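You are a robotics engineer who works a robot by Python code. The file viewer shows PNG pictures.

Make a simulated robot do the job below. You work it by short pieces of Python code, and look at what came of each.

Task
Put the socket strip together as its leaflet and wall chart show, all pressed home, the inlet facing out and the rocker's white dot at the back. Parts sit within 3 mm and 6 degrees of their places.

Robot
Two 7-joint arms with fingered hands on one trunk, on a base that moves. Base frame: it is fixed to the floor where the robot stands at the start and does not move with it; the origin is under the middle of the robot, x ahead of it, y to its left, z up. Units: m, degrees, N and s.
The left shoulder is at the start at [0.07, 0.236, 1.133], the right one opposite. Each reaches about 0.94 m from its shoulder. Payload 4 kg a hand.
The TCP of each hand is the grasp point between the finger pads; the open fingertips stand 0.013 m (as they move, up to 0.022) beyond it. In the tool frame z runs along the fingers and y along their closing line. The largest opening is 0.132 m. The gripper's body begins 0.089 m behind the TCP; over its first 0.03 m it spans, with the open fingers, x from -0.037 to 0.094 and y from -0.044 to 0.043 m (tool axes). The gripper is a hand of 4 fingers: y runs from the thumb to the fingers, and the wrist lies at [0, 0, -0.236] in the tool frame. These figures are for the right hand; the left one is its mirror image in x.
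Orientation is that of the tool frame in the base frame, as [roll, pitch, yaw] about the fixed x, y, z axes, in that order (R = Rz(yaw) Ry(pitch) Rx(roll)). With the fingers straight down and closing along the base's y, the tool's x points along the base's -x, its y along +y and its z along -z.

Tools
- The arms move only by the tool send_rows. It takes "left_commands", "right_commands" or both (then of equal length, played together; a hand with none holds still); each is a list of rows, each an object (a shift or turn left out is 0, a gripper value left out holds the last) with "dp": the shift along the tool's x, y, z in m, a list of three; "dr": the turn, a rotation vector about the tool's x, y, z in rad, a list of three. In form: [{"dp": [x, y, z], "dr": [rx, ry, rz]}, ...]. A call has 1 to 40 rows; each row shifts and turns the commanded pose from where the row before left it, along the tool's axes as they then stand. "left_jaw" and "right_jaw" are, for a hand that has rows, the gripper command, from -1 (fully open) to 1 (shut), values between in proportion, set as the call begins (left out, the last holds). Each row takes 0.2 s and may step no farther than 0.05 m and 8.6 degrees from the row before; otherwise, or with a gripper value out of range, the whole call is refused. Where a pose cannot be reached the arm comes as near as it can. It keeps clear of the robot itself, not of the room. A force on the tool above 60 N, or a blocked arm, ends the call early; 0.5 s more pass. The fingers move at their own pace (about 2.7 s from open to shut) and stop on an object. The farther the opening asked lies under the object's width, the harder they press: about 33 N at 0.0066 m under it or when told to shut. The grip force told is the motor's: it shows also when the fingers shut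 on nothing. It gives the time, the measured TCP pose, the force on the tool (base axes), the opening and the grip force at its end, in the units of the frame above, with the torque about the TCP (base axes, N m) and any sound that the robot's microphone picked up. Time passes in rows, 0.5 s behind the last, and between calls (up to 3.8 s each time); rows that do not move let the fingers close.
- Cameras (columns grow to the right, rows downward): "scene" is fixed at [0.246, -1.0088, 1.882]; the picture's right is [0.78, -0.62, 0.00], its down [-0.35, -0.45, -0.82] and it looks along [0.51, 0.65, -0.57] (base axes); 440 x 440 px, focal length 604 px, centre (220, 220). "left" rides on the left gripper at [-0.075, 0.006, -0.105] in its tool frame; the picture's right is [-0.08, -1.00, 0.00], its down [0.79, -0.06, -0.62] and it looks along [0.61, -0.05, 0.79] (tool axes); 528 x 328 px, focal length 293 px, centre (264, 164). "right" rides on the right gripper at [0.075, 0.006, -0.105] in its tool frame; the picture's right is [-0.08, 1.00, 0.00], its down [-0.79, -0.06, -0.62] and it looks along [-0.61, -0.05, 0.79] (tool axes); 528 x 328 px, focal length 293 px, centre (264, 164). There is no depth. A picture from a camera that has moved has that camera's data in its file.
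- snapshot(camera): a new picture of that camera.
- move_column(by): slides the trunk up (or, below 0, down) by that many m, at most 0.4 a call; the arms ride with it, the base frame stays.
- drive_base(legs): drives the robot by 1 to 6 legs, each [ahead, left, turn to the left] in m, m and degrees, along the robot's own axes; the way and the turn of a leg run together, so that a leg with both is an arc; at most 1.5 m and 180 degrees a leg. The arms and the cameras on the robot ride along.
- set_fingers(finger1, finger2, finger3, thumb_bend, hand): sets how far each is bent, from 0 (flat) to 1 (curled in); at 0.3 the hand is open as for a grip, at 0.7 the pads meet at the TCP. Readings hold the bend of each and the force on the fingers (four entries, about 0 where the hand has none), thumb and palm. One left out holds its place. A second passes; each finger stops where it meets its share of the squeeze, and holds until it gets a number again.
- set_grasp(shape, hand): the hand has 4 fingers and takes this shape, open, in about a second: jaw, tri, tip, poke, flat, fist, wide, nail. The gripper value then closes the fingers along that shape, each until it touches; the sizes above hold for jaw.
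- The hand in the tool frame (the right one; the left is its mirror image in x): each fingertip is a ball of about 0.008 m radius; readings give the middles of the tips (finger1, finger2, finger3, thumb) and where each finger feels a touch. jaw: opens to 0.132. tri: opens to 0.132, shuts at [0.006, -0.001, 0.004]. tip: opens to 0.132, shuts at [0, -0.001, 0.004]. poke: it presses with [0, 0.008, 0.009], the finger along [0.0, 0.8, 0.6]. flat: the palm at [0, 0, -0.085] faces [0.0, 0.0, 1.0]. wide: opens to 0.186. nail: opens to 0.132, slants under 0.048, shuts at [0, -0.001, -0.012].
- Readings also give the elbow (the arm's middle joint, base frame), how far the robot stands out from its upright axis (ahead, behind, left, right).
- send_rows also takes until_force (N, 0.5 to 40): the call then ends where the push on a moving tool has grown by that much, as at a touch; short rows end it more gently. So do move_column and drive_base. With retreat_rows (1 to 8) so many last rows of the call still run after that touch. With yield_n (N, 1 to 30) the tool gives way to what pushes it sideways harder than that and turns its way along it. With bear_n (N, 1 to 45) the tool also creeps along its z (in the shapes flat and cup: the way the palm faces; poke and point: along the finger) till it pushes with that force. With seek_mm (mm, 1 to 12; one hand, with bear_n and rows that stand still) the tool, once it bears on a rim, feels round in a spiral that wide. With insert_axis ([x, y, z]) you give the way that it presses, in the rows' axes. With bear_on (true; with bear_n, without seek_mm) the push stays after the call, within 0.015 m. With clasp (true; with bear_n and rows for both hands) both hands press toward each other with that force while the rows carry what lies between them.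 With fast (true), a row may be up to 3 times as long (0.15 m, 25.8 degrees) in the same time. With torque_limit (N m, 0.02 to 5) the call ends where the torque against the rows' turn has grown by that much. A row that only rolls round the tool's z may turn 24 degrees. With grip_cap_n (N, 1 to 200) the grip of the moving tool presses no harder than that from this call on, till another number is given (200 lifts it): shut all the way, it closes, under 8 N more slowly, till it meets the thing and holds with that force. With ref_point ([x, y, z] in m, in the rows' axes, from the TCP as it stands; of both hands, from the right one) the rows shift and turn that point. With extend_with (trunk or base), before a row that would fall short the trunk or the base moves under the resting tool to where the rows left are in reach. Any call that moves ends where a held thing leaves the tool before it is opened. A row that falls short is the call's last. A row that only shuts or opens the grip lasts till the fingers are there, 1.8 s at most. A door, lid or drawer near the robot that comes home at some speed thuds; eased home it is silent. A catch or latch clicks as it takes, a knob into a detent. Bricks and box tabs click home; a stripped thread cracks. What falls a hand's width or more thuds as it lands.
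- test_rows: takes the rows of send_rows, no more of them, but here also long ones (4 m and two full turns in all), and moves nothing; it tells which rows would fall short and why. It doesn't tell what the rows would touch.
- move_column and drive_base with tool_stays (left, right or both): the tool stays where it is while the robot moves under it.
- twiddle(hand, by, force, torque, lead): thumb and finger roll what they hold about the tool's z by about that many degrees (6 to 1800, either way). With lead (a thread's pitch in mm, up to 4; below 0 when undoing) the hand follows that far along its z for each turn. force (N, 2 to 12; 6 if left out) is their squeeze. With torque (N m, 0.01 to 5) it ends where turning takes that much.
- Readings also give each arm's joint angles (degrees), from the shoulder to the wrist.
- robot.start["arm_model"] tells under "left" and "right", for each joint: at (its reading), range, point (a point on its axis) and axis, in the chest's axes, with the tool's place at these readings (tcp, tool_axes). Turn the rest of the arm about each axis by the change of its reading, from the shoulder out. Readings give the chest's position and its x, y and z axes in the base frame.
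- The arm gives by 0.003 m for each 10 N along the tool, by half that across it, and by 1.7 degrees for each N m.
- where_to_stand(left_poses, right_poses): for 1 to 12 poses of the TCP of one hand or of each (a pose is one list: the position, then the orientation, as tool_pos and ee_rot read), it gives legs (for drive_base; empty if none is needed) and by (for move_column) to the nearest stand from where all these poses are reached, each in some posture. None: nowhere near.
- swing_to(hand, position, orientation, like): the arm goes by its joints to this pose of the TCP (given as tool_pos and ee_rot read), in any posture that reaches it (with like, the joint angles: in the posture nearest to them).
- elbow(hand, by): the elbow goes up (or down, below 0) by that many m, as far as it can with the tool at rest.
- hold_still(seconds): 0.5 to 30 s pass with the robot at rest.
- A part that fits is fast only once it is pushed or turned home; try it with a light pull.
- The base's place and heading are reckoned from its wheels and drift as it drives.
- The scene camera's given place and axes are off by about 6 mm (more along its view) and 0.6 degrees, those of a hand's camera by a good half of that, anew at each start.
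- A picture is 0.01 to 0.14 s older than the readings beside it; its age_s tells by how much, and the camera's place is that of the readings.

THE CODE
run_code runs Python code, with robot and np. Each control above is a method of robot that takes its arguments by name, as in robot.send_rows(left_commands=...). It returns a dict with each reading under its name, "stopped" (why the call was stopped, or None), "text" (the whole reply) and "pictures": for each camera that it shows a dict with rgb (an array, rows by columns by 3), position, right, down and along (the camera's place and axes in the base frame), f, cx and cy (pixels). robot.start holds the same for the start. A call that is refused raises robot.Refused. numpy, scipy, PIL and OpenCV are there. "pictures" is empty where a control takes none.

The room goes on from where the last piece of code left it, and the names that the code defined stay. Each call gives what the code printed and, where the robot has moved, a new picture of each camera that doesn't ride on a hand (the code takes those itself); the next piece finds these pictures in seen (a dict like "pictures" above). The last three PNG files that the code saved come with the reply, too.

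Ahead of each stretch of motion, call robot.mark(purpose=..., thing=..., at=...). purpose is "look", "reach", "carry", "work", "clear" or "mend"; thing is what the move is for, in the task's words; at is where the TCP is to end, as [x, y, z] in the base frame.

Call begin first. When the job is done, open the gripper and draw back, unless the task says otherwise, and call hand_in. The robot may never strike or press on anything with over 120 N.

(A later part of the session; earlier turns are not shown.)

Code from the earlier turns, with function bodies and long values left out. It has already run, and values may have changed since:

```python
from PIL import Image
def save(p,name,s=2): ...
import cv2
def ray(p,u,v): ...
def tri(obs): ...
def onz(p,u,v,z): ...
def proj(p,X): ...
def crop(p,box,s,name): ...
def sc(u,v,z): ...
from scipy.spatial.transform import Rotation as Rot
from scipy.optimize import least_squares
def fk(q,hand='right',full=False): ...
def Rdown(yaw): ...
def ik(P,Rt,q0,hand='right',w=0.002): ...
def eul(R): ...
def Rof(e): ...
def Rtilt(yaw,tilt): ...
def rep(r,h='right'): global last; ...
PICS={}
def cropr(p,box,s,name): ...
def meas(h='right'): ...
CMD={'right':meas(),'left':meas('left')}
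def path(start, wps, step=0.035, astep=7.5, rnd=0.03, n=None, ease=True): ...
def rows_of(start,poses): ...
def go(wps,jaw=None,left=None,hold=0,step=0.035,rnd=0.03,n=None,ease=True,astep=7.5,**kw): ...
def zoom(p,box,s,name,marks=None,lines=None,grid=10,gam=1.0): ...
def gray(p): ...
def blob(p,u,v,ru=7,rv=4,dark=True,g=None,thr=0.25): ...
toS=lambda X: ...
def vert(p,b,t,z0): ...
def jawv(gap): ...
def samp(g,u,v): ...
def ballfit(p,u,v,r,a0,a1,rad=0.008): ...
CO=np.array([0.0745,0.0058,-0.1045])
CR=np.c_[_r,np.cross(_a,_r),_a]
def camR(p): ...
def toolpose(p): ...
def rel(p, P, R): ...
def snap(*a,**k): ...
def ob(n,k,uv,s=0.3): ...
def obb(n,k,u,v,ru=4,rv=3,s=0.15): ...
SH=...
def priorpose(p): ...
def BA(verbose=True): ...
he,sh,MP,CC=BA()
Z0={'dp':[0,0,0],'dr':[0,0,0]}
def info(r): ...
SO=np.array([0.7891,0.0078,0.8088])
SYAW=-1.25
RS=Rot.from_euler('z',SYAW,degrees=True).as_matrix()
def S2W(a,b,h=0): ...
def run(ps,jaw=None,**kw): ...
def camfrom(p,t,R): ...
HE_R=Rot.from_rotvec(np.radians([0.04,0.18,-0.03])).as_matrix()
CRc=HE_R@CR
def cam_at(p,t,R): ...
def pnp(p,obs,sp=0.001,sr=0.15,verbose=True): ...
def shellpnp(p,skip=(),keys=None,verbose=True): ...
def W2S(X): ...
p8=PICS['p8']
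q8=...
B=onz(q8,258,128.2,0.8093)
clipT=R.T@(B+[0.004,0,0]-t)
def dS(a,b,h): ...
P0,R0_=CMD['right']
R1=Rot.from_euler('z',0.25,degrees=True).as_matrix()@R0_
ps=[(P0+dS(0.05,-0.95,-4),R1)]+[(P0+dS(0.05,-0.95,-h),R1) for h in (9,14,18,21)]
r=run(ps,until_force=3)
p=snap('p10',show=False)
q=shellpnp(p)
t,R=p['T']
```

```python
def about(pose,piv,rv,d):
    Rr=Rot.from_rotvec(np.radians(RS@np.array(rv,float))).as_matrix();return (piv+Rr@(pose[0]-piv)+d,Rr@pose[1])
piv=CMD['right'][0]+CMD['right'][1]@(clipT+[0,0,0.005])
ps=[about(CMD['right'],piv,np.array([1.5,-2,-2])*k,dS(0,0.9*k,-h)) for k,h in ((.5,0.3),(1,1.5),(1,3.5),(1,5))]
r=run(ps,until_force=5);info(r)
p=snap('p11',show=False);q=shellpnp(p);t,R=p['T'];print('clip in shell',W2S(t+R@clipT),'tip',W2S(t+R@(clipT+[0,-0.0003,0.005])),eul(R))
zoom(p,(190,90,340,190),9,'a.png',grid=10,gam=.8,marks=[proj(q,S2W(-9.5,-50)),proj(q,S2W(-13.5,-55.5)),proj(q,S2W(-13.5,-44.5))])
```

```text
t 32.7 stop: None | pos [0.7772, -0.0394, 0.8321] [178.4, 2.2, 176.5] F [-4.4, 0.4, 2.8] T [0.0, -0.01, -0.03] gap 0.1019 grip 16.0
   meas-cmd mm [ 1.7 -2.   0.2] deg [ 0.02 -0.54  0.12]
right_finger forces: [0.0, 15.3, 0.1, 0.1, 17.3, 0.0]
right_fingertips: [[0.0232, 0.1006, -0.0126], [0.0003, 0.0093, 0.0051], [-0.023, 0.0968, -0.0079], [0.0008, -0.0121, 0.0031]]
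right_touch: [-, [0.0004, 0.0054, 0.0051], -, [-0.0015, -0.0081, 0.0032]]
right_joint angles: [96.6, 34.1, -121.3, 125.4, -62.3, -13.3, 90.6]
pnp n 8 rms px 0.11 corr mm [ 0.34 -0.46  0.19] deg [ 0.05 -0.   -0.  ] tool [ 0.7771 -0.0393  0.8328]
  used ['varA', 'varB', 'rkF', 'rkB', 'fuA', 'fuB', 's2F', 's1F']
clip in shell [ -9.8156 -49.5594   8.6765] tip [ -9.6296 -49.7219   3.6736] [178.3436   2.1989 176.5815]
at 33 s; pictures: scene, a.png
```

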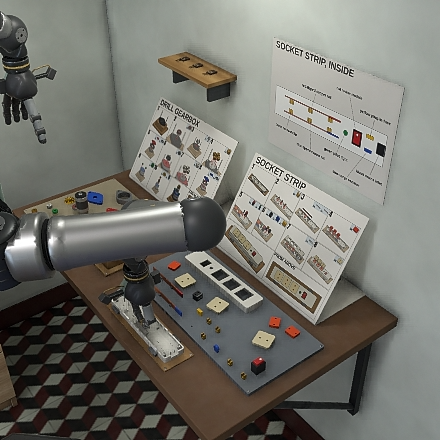

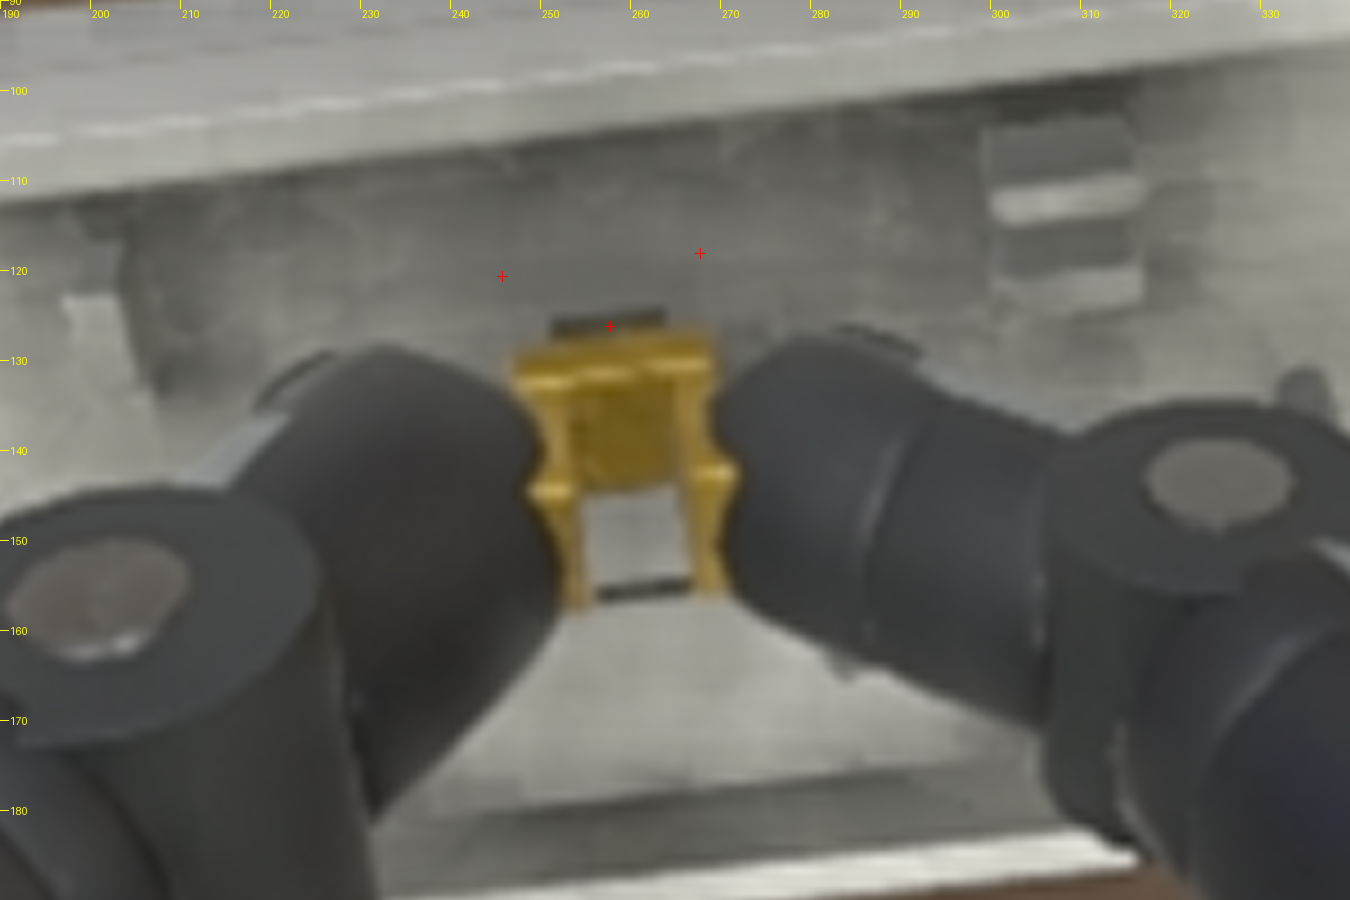

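```python
robot.mark(purpose='work',thing='brass contact clip',at=list(CMD['right'][0]+[0,0,-0.0087]))
P0,R0_=CMD['right']
ps=[(P0+dS(0,0,-h),R0_) for h in np.arange(1.5,12.1,1.5)]
r=run(ps,until_force=8);info(r)
p=snap('p12',show=False);q=shellpnp(p);t,R=p['T'];print('clip in shell',W2S(t+R@clipT),'tip',W2S(t+R@(clipT+[0,-0.0003,0.005])),eul(R))
zoom(p,(190,90,340,190),9,'a.png',grid=10,gam=.8,marks=[proj(q,S2W(-9.5,-50)),proj(q,S2W(-13.5,-55.5)),proj(q,S2W(-13.5,-44.5))])
```

```text
t 34.7 stop: stopped in row 8 (right hand): the force on the tool changed by as much as was asked; the commanded pose now lies on the row's line, as far along as the tool got | pos [0.7771, -0.0386, 0.8275] [178.4, 2.2, 176.5] F [-2.1, 0.1, 0.6] T [0.0, 0.02, -0.04] gap 0.1038 grip 14.5
   meas-cmd mm [ 1.6 -1.2  7.6] deg [ 0.02 -0.54  0.12]
right_finger forces: [0.0, 14.1, 0.0, 0.1, 15.3, 0.0]
right_fingertips: [[0.0236, 0.1033, -0.0129], [0.0003, 0.0093, 0.0051], [-0.023, 0.0968, -0.0079], [0.0001, -0.0119, 0.0026]]
right_touch: [-, [-0.0007, 0.0058, 0.0057], -, [-0.0012, -0.006, 0.0031]]
right_joint angles: [95.8, 34.1, -121.5, 124.9, -62.0, -14.0, 90.3]
stopped in row 8 (right hand): the force on the tool changed by as much as was asked; the commanded pose now lies on the row's line, as far along as the tool got
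pnp n 9 rms px 0.12 corr mm [-0.09 -0.42 -0.57] deg [ 0.04  0.06 -0.03] tool [ 0.7771 -0.0393  0.827 ]
  used ['varA', 'varB', 'rkF', 'rkB', 'fuA', 'fuB', 's2F', 's2B', 's1F']
clip in shell [ -9.8392 -49.6326   2.8738] tip [ -9.6552 -49.8004  -2.129 ] [178.4021   2.1804 176.5065]
at 35 s; pictures: scene, a.png
```

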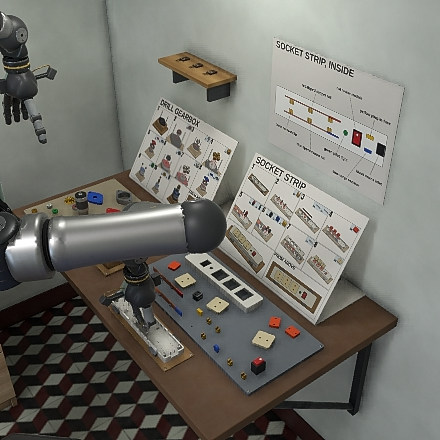

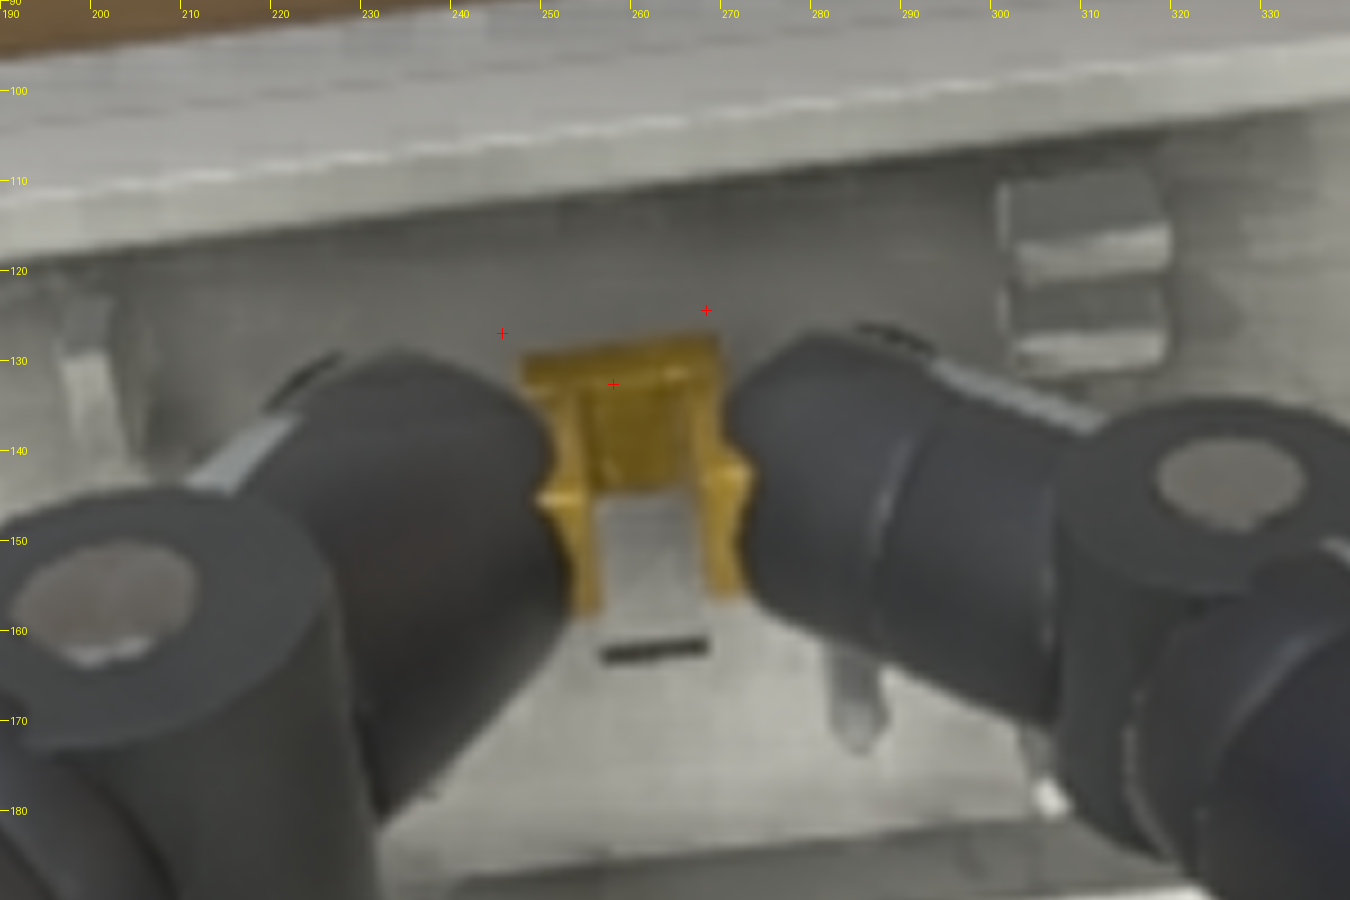

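```python
r=rep(robot.send_rows(right_commands=[Z0]*6,bear_n=14));CMD['right']=meas();info(r)
p=snap('p13',show=False);q=shellpnp(p);t,R=p['T'];print('clip in shell',W2S(t+R@clipT),'tip',W2S(t+R@(clipT+[0,-0.0003,0.005])),eul(R))
zoom(p,(190,90,340,190),9,'a.png',grid=10,gam=.8,marks=[proj(q,S2W(-9.5,-50)),proj(q,S2W(-13.5,-55.5)),proj(q,S2W(-13.5,-44.5))])
```

```text
t 36.1 stop: None | pos [0.7762, -0.0376, 0.8262] [178.5, 2.3, 176.6] F [-5.0, -1.2, 12.7] T [-0.11, 0.02, -0.04] gap 0.1038 grip 17.5
right_mean force: [-4.42, -1.31, 11.41]
right_finger forces: [0.0, 14.6, 0.0, 0.1, 20.3, 0.0]
right_fingertips: [[0.0236, 0.1033, -0.0129], [0.0003, 0.0093, 0.0051], [-0.023, 0.0976, -0.0086], [0.0001, -0.0119, 0.0026]]
right_touch: [-, [0.0006, 0.0068, 0.0053], -, [0.0, -0.0084, 0.0051]]
right_joint angles: [95.5, 33.9, -121.4, 124.5, -62.0, -14.1, 90.0]
pnp n 9 rms px 0.08 corr mm [ 0.01 -0.52 -0.39] deg [ 0.13  0.03 -0.02] tool [ 0.7773 -0.0392  0.8257]
  used ['varA', 'varB', 'rkF', 'rkB', 'fuA', 'fuB', 's2F', 's2B', 's1F']
clip in shell [ -9.5466 -49.5082   1.5255] tip [ -9.3483 -49.6766  -3.4767] [178.4051   2.3411 176.5749]
at 36 s; pictures: scene, a.png
```

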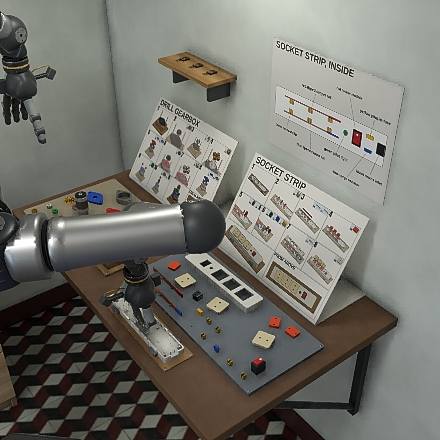

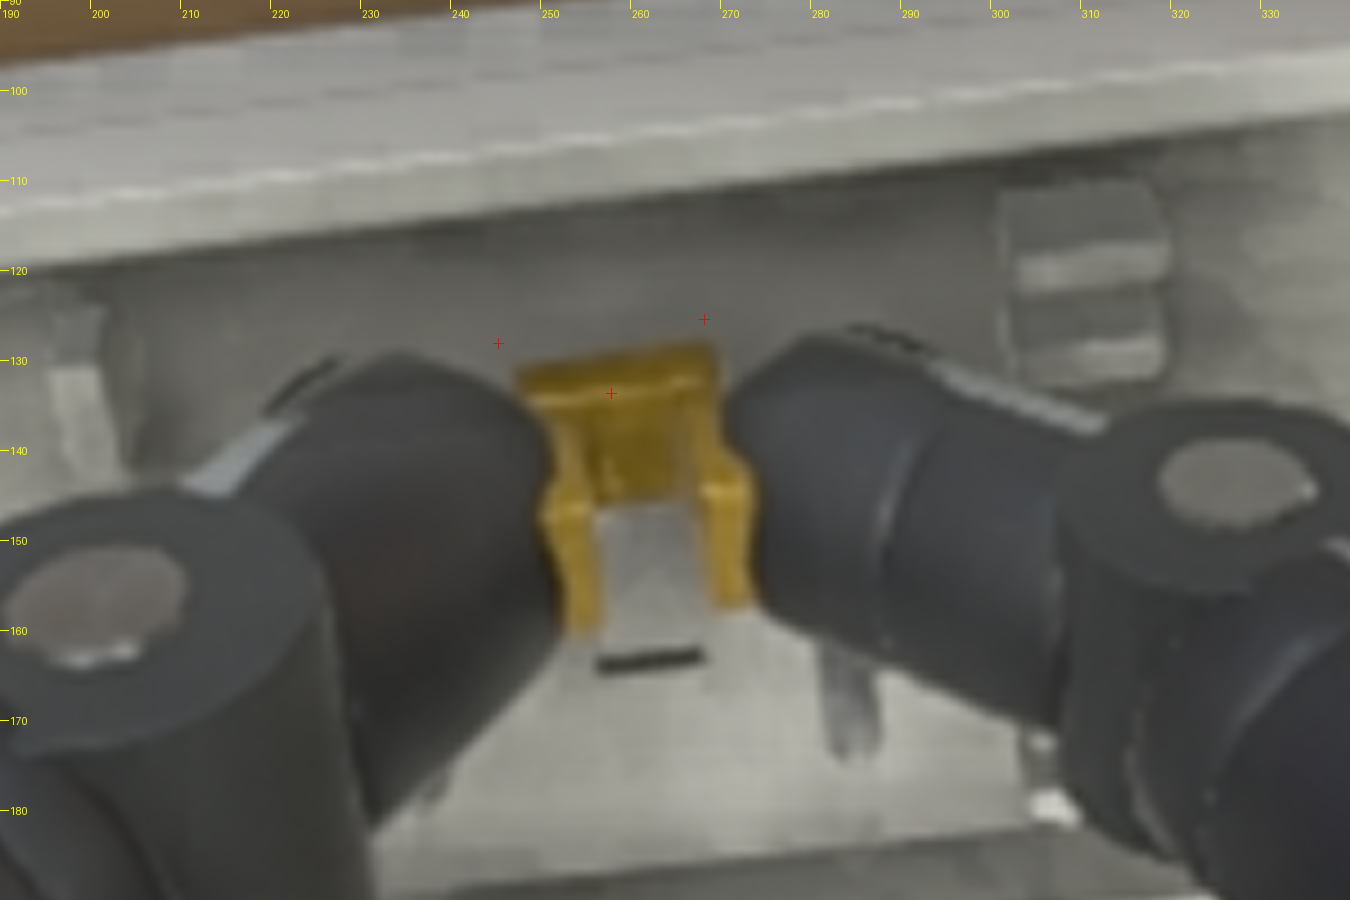

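```python
ims=[zoom(PICS[n],(240,120,280,165),16,None,grid=5,gam=.8) for n in ['p8','p9','p10','p12','p13','p5']]
W_,H_=ims[0].size;im=Image.new('RGB',(W_*3,H_*2))
for i,a in enumerate(ims): im.paste(a,(W_*(i%3),H_*(i//3)))
im.save('a.png')
zoom(PICS['p9'],(160,205,215,250),14,'b.png',marks=[proj(PICS['p9']['q'],[0.874,-0.1124,0.8088])],gam=.7)
```

```text
at 36 s; pictures: a.png, b.png
```

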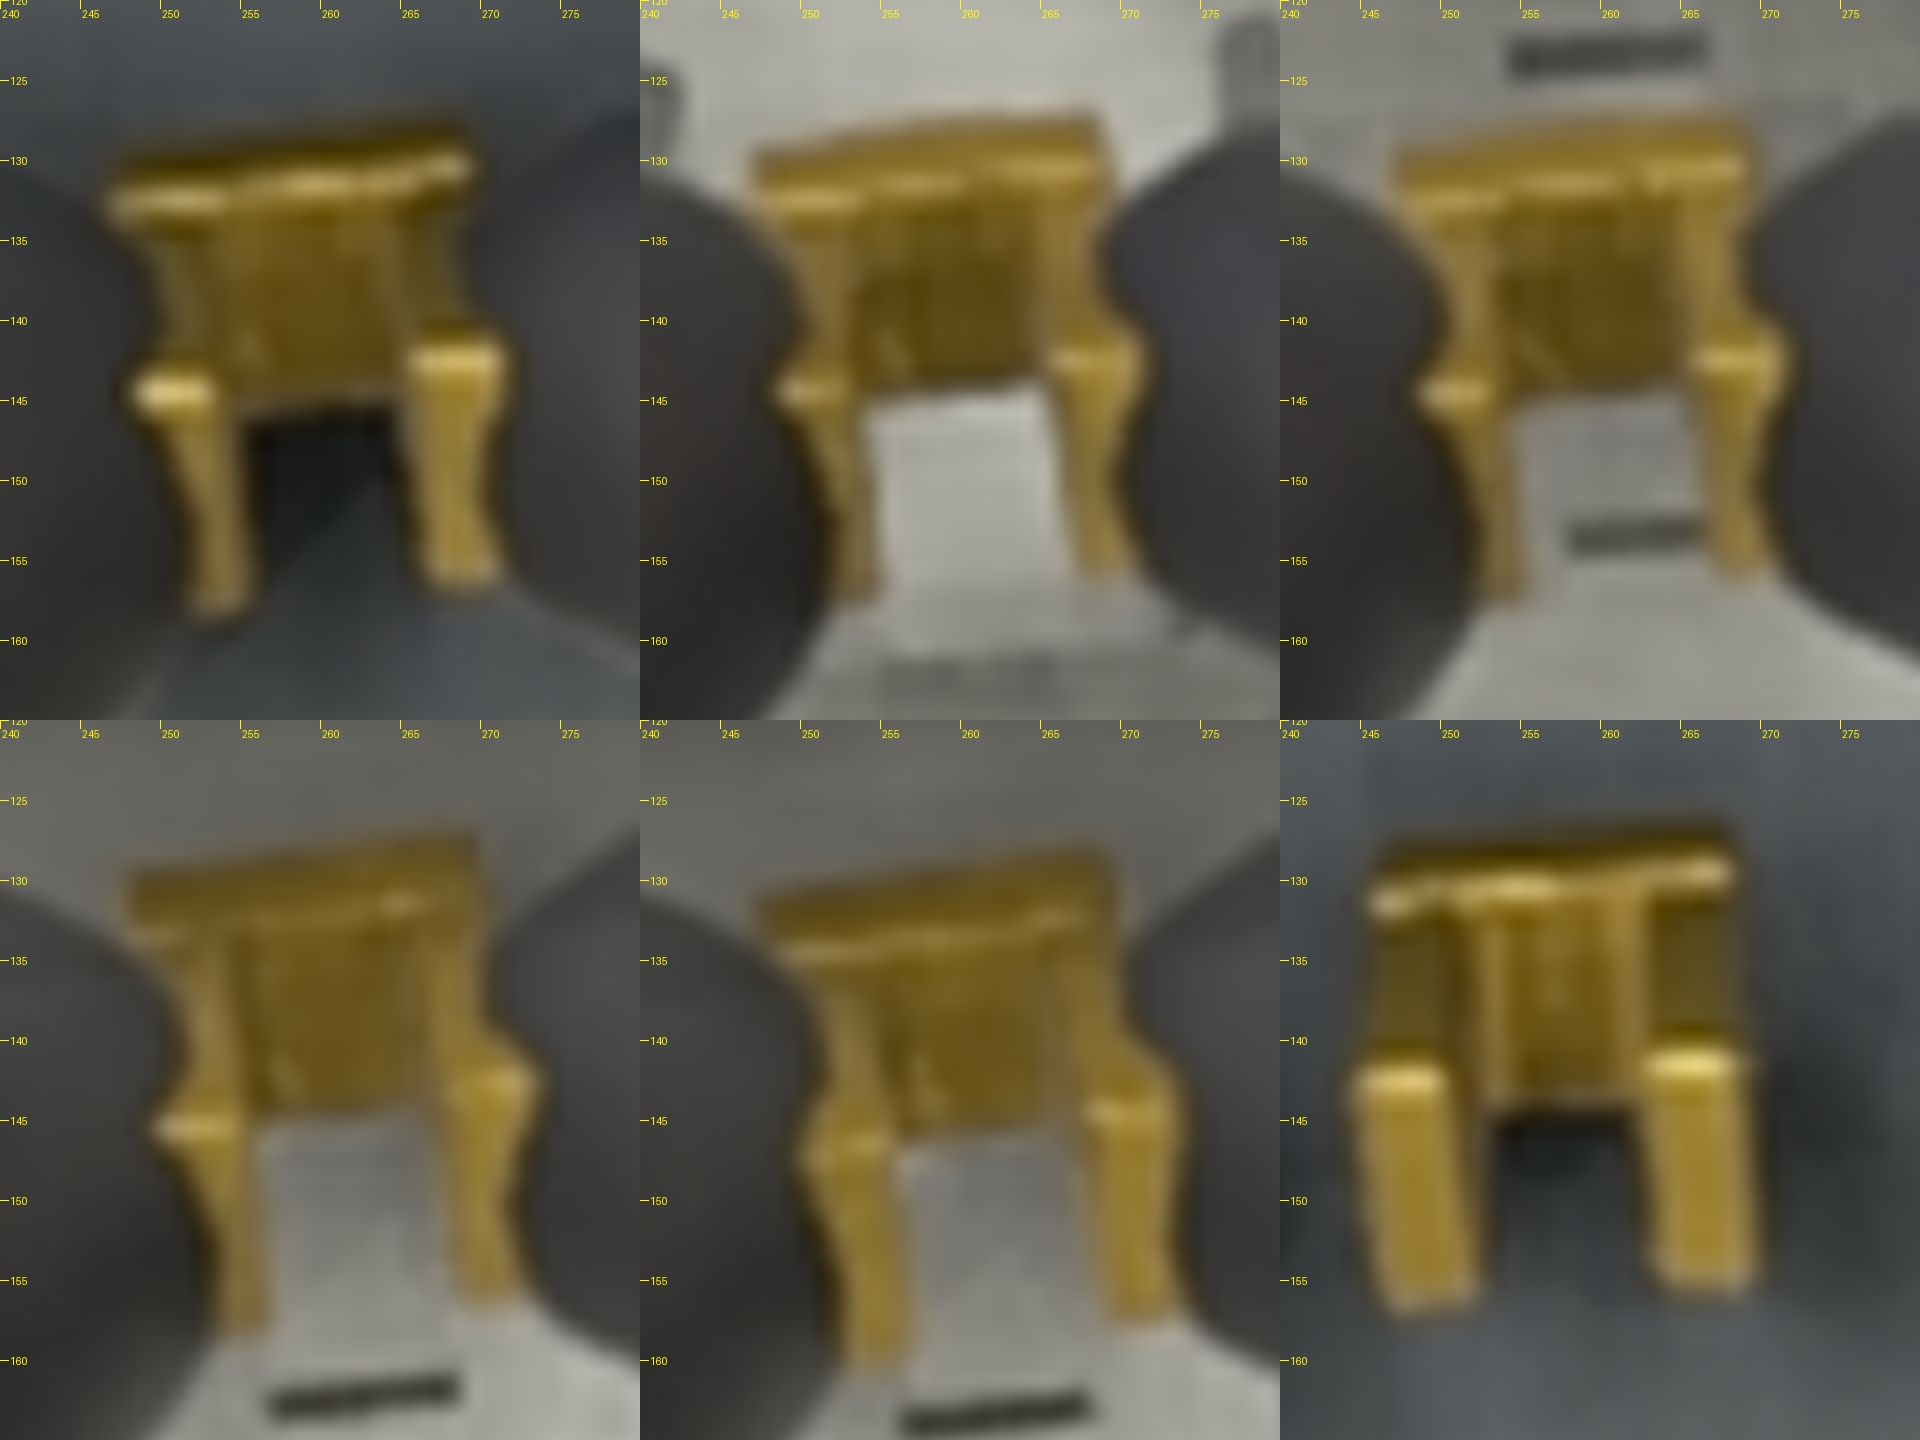

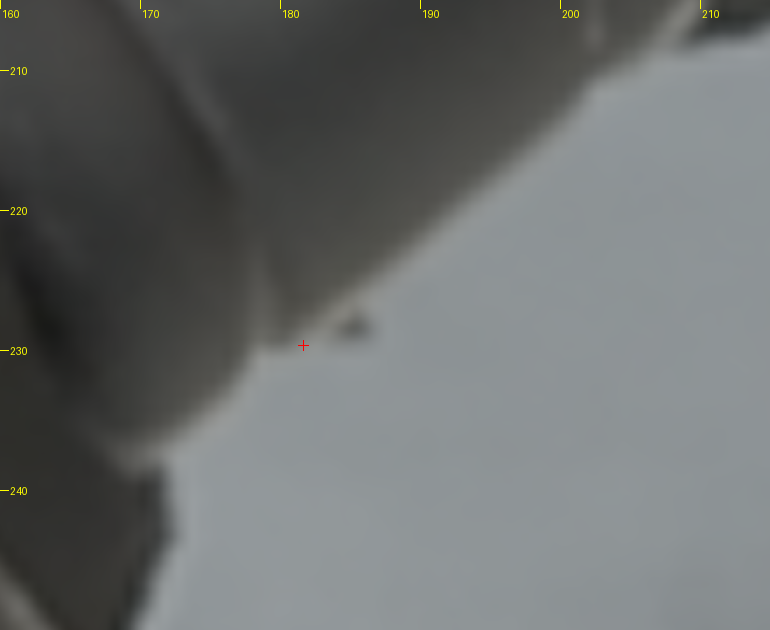

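```python
P0,R0_=CMD['right']
ps=[(P0,R0_)]*2+[(P0+dS(-0.9*k,-1.4*k,0),R0_) for k in (.33,.66,1,1)]
r=run(ps,bear_n=1.5);info(r)
p=snap('p14',show=False);q=shellpnp(p);t,R=p['T'];print('clip in shell',W2S(t+R@clipT),'tip',W2S(t+R@(clipT+[0,-0.0003,0.005])),eul(R))
def pair(ns,box,s,name,fn=None,cols=3):
    ims=[zoom(PICS[n],box,s,None,grid=5,gam=.8,marks=fn(PICS[n]['q']) if fn else None) for n in ns]
    W_,H_=ims[0].size;c=min(cols,len(ims));im=Image.new('RGB',(W_*c,H_*((len(ims)-1)//c+1)))
    for i,a in enumerate(ims): im.paste(a,(W_*(i%c),H_*(i//c)))
    im.save(name)
pair(['p12','p13','p14'],(238,118,282,170),14,'a.png',lambda q:[proj(q,S2W(-13.7,-55.5)),proj(q,S2W(-13.7,-44.5))])
```

```text
t 37.5 stop: None | pos [0.7782, -0.0392, 0.8263] [178.3, 2.3, 176.5] F [-1.5, 2.5, 2.2] T [0.03, 0.02, -0.03] gap 0.1039 grip 11.0
   meas-cmd mm [ 2.9 -0.2  0.1] deg [ 0.2  -0.01 -0.09]
right_finger forces: [0.0, 11.5, 0.0, 0.0, 11.5, 0.0]
right_fingertips: [[0.0236, 0.1033, -0.0129], [0.0003, 0.0093, 0.0051], [-0.0236, 0.0983, -0.0086], [0.0001, -0.0119, 0.0026]]
right_touch: [-, [0.0001, 0.0058, 0.0041], -, [-0.0009, -0.0061, 0.0034]]
right_joint angles: [95.6, 34.3, -121.4, 125.0, -62.0, -14.2, 90.0]
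pnp n 9 rms px 0.12 corr mm [-0.51 -0.63 -0.58] deg [-0.03  0.02 -0.04] tool [ 0.7769 -0.0395  0.8264]
  used ['varA', 'varB', 'rkF', 'rkB', 'fuA', 'fuB', 's2F', 's2B', 's1F']
clip in shell [ -9.9787 -49.7941   2.2278] tip [ -9.7883 -49.9572  -2.7749] [178.3452   2.2519 176.5036]
at 38 s; pictures: scene, a.png
```

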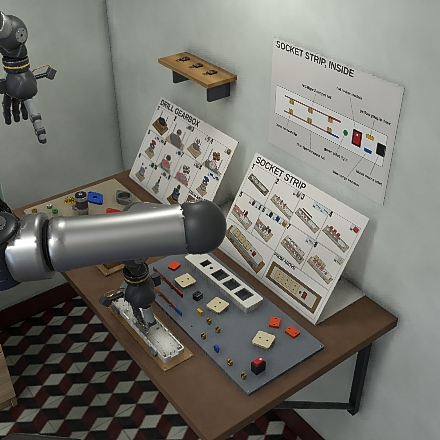

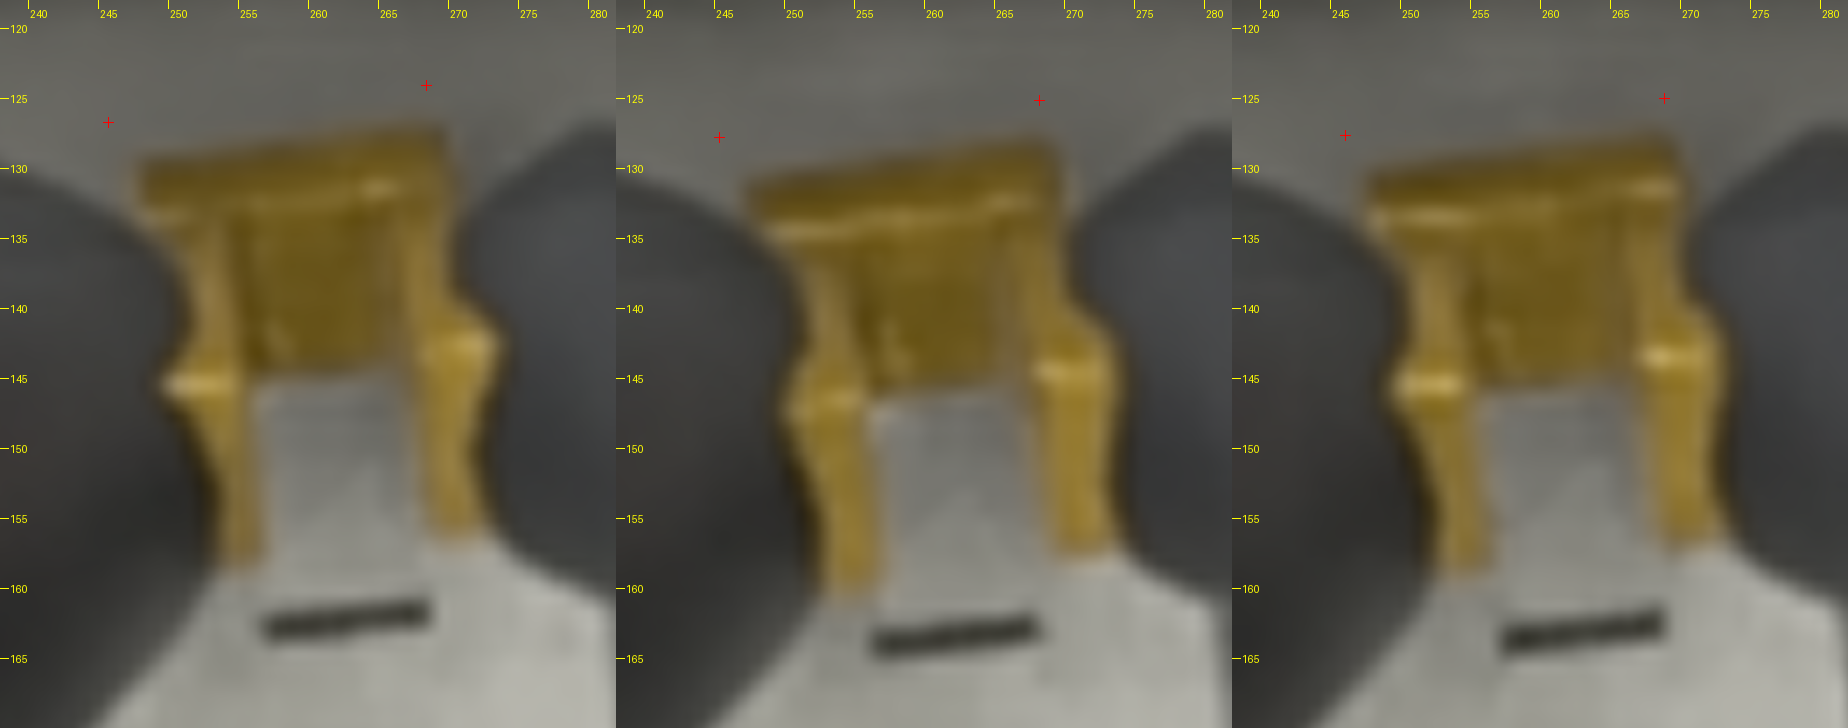

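```python
P0,R0_=CMD['right']
ps=[(P0+dS(0,-1.5*k,0),R0_) for k in (.5,1,1,1)]
r=run(ps,bear_n=1.5);info(r)
p=snap('p15',show=False);q=shellpnp(p);t,R=p['T'];print('clip in shell',W2S(t+R@clipT),'tip',W2S(t+R@(clipT+[0,-0.0003,0.005])),eul(R))
pair(['p13','p14','p15'],(238,118,282,170),14,'a.png',lambda q:[proj(q,S2W(-13.7,-55.5)),proj(q,S2W(-13.7,-44.5))])
```

```text
t 38.5 stop: None | pos [0.7782, -0.0396, 0.8264] [178.1, 2.3, 176.6] F [-2.6, 2.8, 1.7] T [0.05, 0.0, -0.04] gap 0.1038 grip 11.1
   meas-cmd mm [0.  1.1 0.1] deg [ 0.2  -0.01  0.11]
right_mean force: [-2.3, 2.79, 0.94]
right_finger forces: [0.0, 12.0, 0.0, 0.0, 11.2, 0.1]
right_fingertips: [[0.0236, 0.1033, -0.0129], [-0.0006, 0.011, 0.0047], [-0.0236, 0.0983, -0.0086], [0.0001, -0.0119, 0.0026]]
right_touch: [-, [0.0002, 0.0063, 0.0037], -, [-0.0008, -0.0057, 0.0029]]
right_joint angles: [95.6, 34.5, -121.4, 125.0, -61.9, -14.2, 89.8]
pnp n 10 rms px 0.16 corr mm [-0.93  0.08  0.24] deg [-0.07  0.03 -0.05] tool [ 0.7769 -0.0399  0.8265]
  used ['varA', 'varB', 'rkF', 'rkB', 'fuA', 'fuB', 's3B', 's2F', 's2B', 's1F']
clip in shell [ -9.9953 -50.1988   2.344 ] tip [ -9.8018 -50.3515  -2.6589] [178.2285   2.2789 176.5871]
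at 39 s; pictures: scene, a.png
```

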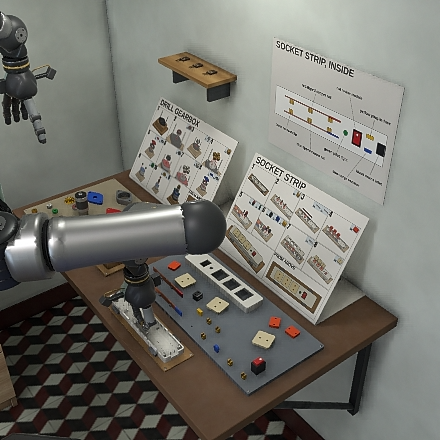

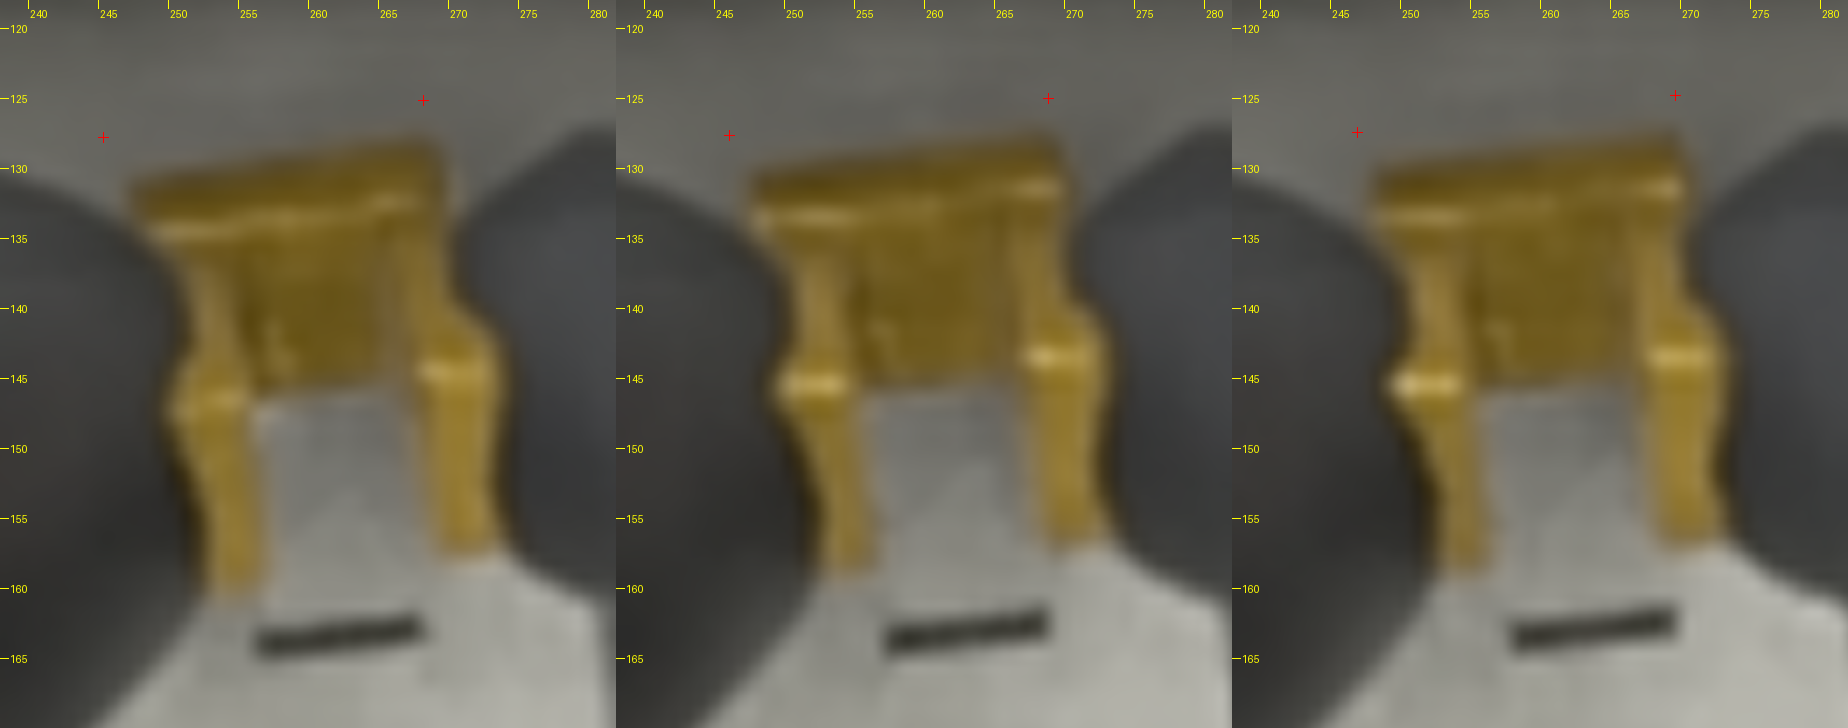

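```python
P0,R0_=CMD['right']
ps=[(P0+dS(-0.5,0.8,0),R0_)]*2
ps+=[about(ps[-1],P0+[0,0,-0.004],np.array([-1.7,2,2])*k,dS(-0.8*k,0,h)) for k,h in ((0,3),(0.3,7),(0.7,11),(1,13))]
r=run(ps,jaw=jawv(0.016),grip_cap_n=200);info(r)
p=snap('p16',show=False);q=shellpnp(p);t,R=p['T'];print('tool',W2S(t),eul(R))
def clipmarks(a,b,h=0): return lambda q:[proj(q,S2W(a+i*4.1,b+j*5.5,h+k)) for i in(-1,1) for j in (-1,1) for k in (0.3,12.3)]
zoom(p,(200,95,330,185),10,'a.png',gam=.8,marks=clipmarks(-9.5,-50)(q))
```

```text
t 40.8 stop: None | pos [0.7755, -0.0419, 0.8392] [-179.9, -0.2, 178.3] F [0.4, -0.3, 0.9] T [0.01, -0.01, -0.01] gap 0.016 grip 0.1
   meas-cmd mm [-1.5 -3.2 -0.2] deg [-0.25  0.54 -0.34]
right_finger forces: [0.0, 0.0, 0.0, 0.1, 0.0, 0.1]
right_fingertips: [[0.0234, 0.1032, -0.0121], [0.0001, 0.0153, 0.0047], [-0.0238, 0.1006, -0.0098], [0.0003, -0.0173, 0.0036]]
right_joint angles: [97.2, 33.2, -120.3, 124.2, -64.6, -9.2, 89.1]
pnp n 10 rms px 0.1 corr mm [ 0.06  0.25 -0.59] deg [-0.05  0.03  0.03] tool [ 0.7765 -0.0417  0.8388]
  used ['varA', 'varB', 'rkF', 'rkB', 'fuA', 'fuB', 'plF', 's3B', 's2F', 's1F']
tool [-11.5482 -49.7802  29.9532] [-179.8652   -0.1299  178.488 ]
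at 41 s; pictures: scene, a.png
```

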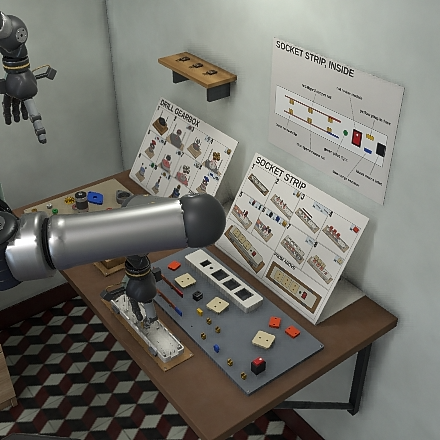

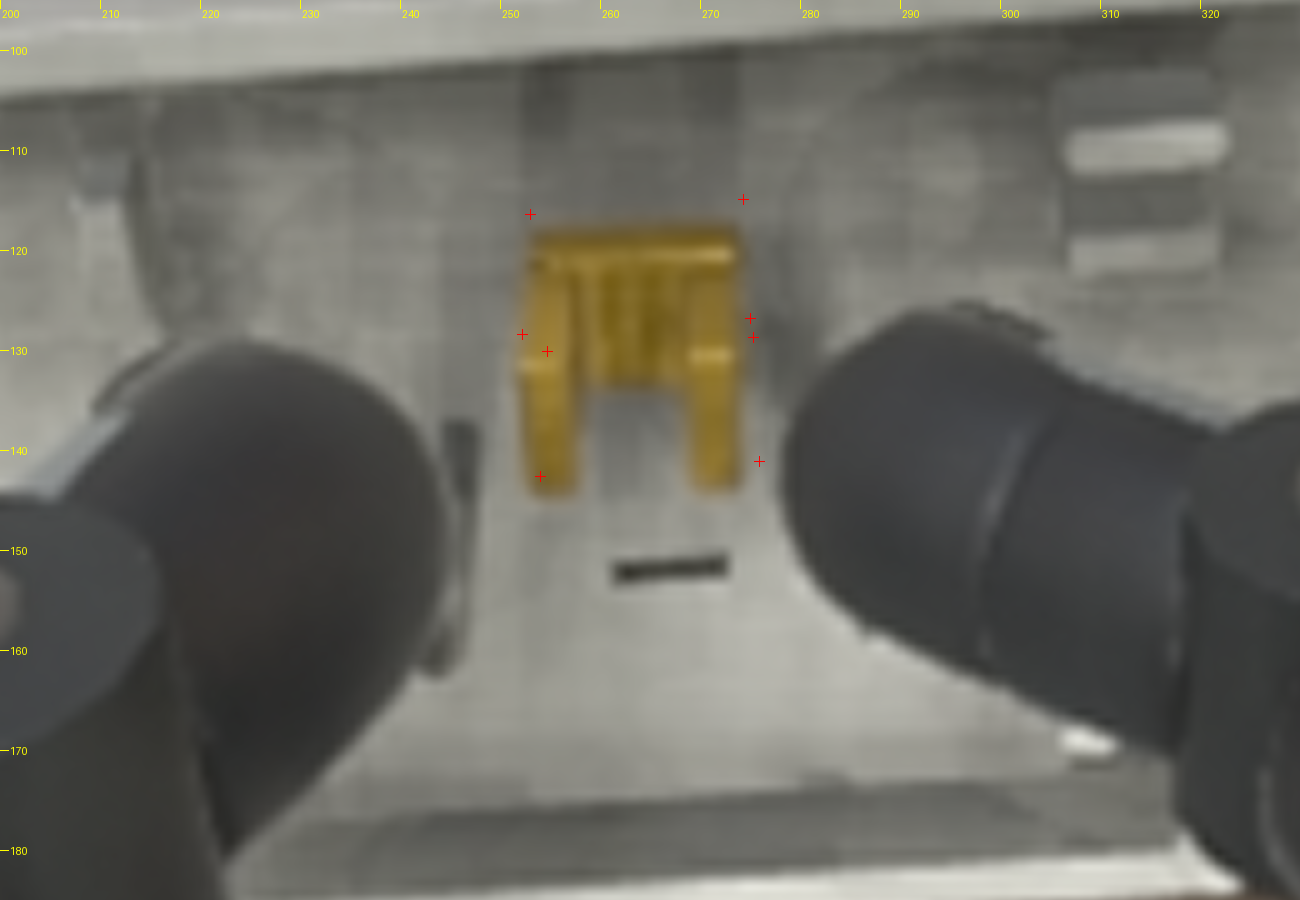

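```python
P0,R0_=CMD['right']
R1=Rot.from_euler('z',0.25,degrees=True).as_matrix()@R0_
ps=[(P0+dS(0.4,1.1,0),R1)]*8
r=run(ps,jaw=1,bear_n=20);info(r);print(r['right_bend'])
p=snap('p17',show=False);q=shellpnp(p);t,R=p['T'];print('tool',W2S(t),eul(R))
zoom(p,(200,95,330,185),10,'a.png',gam=.8,marks=clipmarks(-9.5,-50)(q))
```

```text
t 42.9 stop: None | pos [0.7773, -0.0391, 0.8357] [-180.0, 0.1, 179.1] F [-0.5, 0.4, 20.2] T [-0.05, -0.01, -0.01] gap 0.0032 grip 5.5
   meas-cmd mm [-0.2 -1.5 -3.7] deg [-0.16  0.24  0.21]
right_mean force: [-0.27, 0.22, 11.07]
right_finger forces: [0.0, 11.6, 0.1, 0.0, 13.1, 0.1]
right_fingertips: [[0.0226, 0.098, -0.0072], [0.0, 0.0063, 0.0044], [-0.0228, 0.0982, -0.0079], [0.0003, -0.0088, 0.002]]
right_touch: [-, [-0.0003, 0.0036, 0.0095], -, [-0.0003, -0.0069, 0.0093]]
right_joint angles: [96.6, 32.7, -120.3, 123.4, -64.4, -9.6, 88.4]
heard: snap
[0.07, 0.71, 0.06, 0.69]
pnp n 10 rms px 0.1 corr mm [-0.17  0.46 -0.97] deg [-0.05  0.01 -0.09] tool [ 0.7765 -0.0387  0.8353]
  used ['varA', 'varB', 'rkF', 'rkB', 'fuA', 'fuB', 'plF', 's2F', 's2B', 's1F']
tool [-11.6201 -46.7656  26.5473] [-179.9311    0.0559  179.0505]
at 43 s; pictures: scene, a.png
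```

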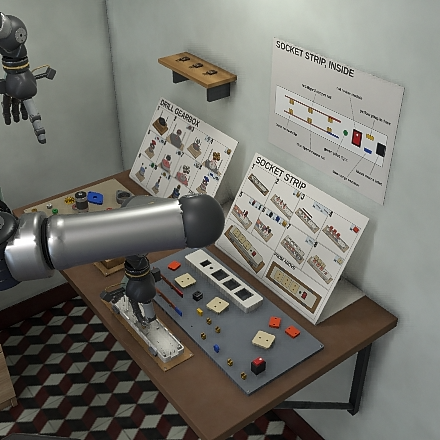

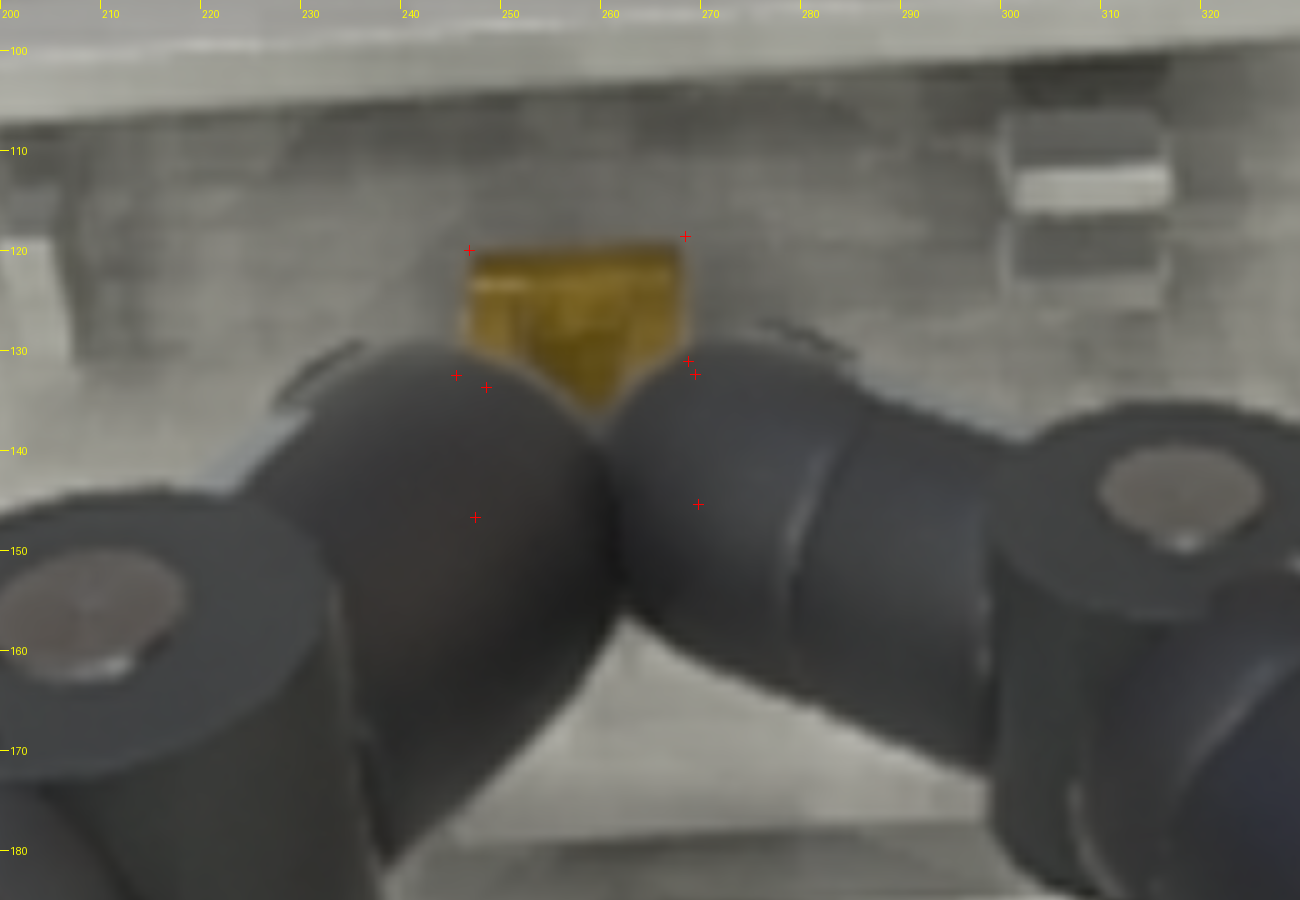

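```python
ZM=0.8085
def Rgrip(yaw,roll=0,pitch=0): return Rot.from_euler('z',yaw,degrees=True).as_matrix()@Rot.from_euler('xy',[roll,pitch],degrees=True).as_matrix()@np.diag([-1.,1,-1])
def unload():
    # after a bearing call the aim lies deeper than the tool by the arm's give
    F=last['right_contact_force'][2];CMD['right']=(CMD['right'][0]-[0,0,0.0003*max(F,0)],CMD['right'][1])
unload()
robot.mark(purpose='reach',thing='brass contact clip',at=[0.9165,-0.128,0.824])
P0,R0_=CMD['right']
ps=path(CMD['right'],[((P0[0],P0[1],0.868),R0_),((0.9165,-0.128,0.866),Rgrip(-1.3,3)),((0.9165,-0.128,0.848),Rgrip(-1.3,3))],step=0.025,rnd=0.02);ps+=[ps[-1]]
r=run(ps,jaw=jawv(0.024));info(r)
p=snap('p18',2)
def box(cx,cy,z0,sx,sy,z1): return np.array([[cx+i*sx/2,cy+j*sy/2,z] for i in(-1,1) for j in(-1,1) for z in(z0,z1)])/1000
def rmask(q,solids,pose,bx,ss=8):
    x0,y0,x1,y1=bx;m=np.zeros(((y1-y0)*ss,(x1-x0)*ss),np.uint8)
    for s in solids:
        uv=(proj(q,pose[0]+s@pose[1].T)-[x0,y0])*ss-.5
        cv2.fillConvexPoly(m,cv2.convexHull((uv*16).round().astype(np.int32)),255,cv2.LINE_8,4)
    return cv2.GaussianBlur(cv2.resize(m.astype(np.float32)/255,(x1-x0,y1-y0),interpolation=cv2.INTER_AREA),(0,0),0.8)
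def chroma(p,kind):
    a=p.get('f32',p['rgb']).astype(np.float32);r_,g_,b_=a[...,0],a[...,1],a[...,2];s=r_+g_+b_+30
    if kind=='gold': return np.clip(((r_-b_)/s-0.03)/0.16,0,1)
def wire(q,solids,pose):
    L=[]
    for s in solids:
        uv=proj(q,pose[0]+s@pose[1].T)
        if len(s)==8: L+=[[uv[i],uv[j]] for i in range(8) for j in range(i) if bin(i^j).count('1')==1]
        else: h=cv2.convexHull(uv.astype(np.float32))[:,0];L.append(list(h)+[h[0]])
    return L
from scipy.optimize import minimize
def poseof(x): return (np.array(x[:3]),Rot.from_euler('xyz',x[3:],degrees=True).as_matrix())
def fitmask(q,solids,x0,free,M,pad=6,wt=None,prior=None):
    x0=np.array(x0,float);uv=np.vstack([proj(q,poseof(x0)[0]+s@poseof(x0)[1].T) for s in solids])
    bx=(max(int(uv[:,0].min())-pad,0),max(int(uv[:,1].min())-pad,0),min(int(uv[:,0].max())+pad+1,528),min(int(uv[:,1].max())+pad+1,328))
    T=M[bx[1]:bx[3],bx[0]:bx[2]];w=1 if wt is None else wt[bx[1]:bx[3],bx[0]:bx[2]];scl=np.array([.001]*3+[3.]*3)
    def X(z): x=x0.copy();x[free]+=z*scl[free];return x
    def f(z):
        r=((rmask(q,solids,poseof(X(z)),bx)-T)*w).ravel()
        return r if prior is None else np.r_[r,0.5*z*scl[free]/np.array(prior)]
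    def jac(z): return np.array([(f(z+e*.15)-f(z-e*.15))/.3 for e in np.eye(len(z))]).T
    s=least_squares(f,np.zeros(len(free)),jac,max_nfev=30)
    return X(s.x),float(np.sqrt(np.mean(s.fun**2))),bx
CLIP=[box(0,0,0,8.2,11,3),box(0,-4.1,0,8.2,2.8,12.4),box(0,4.1,0,8.2,2.8,12.4)]
for n in ['p4','p5','p18']:
    p=PICS[n];q=cam_at(p,*priorpose(p)) if n=='p18' else cam_at(p,CC[n][2],CC[n][3]);p['q']=q
    for c in ([(0.874,-0.1124),(0.9147,-0.1306)] if n!='p18' else [(0.9147,-0.1306)]):
        x,e,bx=fitmask(q,CLIP,[*c,ZM,0,0,-1.3],[0,1,5],chroma(p,'gold'));print(n,x,e)
zoom(p,bx,20,'a.png',lines=wire(q,CLIP,poseof(x)),gam=.8,grid=5)
```

```text
t 45.6 stop: None | pos [0.9168, -0.1279, 0.8456] [177.1, -0.2, 178.6] F [-0.7, -0.2, -0.4] T [0.0, 0.01, 0.03] gap 0.0234 grip 0.0
   meas-cmd mm [ 0.3  0.1 -2.4] deg [-0.1  0.2 -0.1]
right_finger forces: [0.0, 0.1, 0.0, 0.0, 0.0, 0.0]
right_fingertips: [[0.0224, 0.1016, -0.0118], [0.0, 0.0202, 0.005], [-0.0229, 0.1042, -0.0127], [-0.0003, -0.0222, 0.0027]]
right_joint angles: [99.0, 40.5, -121.3, 98.7, -61.4, 4.5, 58.8]
p4 [ 0.8743 -0.1123  0.8085  0.      0.     -1.0706] 0.09480670839548111
p4 [ 0.915  -0.1307  0.8085  0.      0.     -4.9952] 0.09173509478569031
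p5 [ 0.8742 -0.1126  0.8085  0.      0.      0.1258] 0.10044767707586288
p5 [ 0.9148 -0.1308  0.8085  0.      0.     -5.6038] 0.10159622877836227
p18 [ 0.9146 -0.1298  0.8085  0.      0.     -1.5787] 0.09147951751947403
at 46 s; pictures: scene, p18.png, a.png
```

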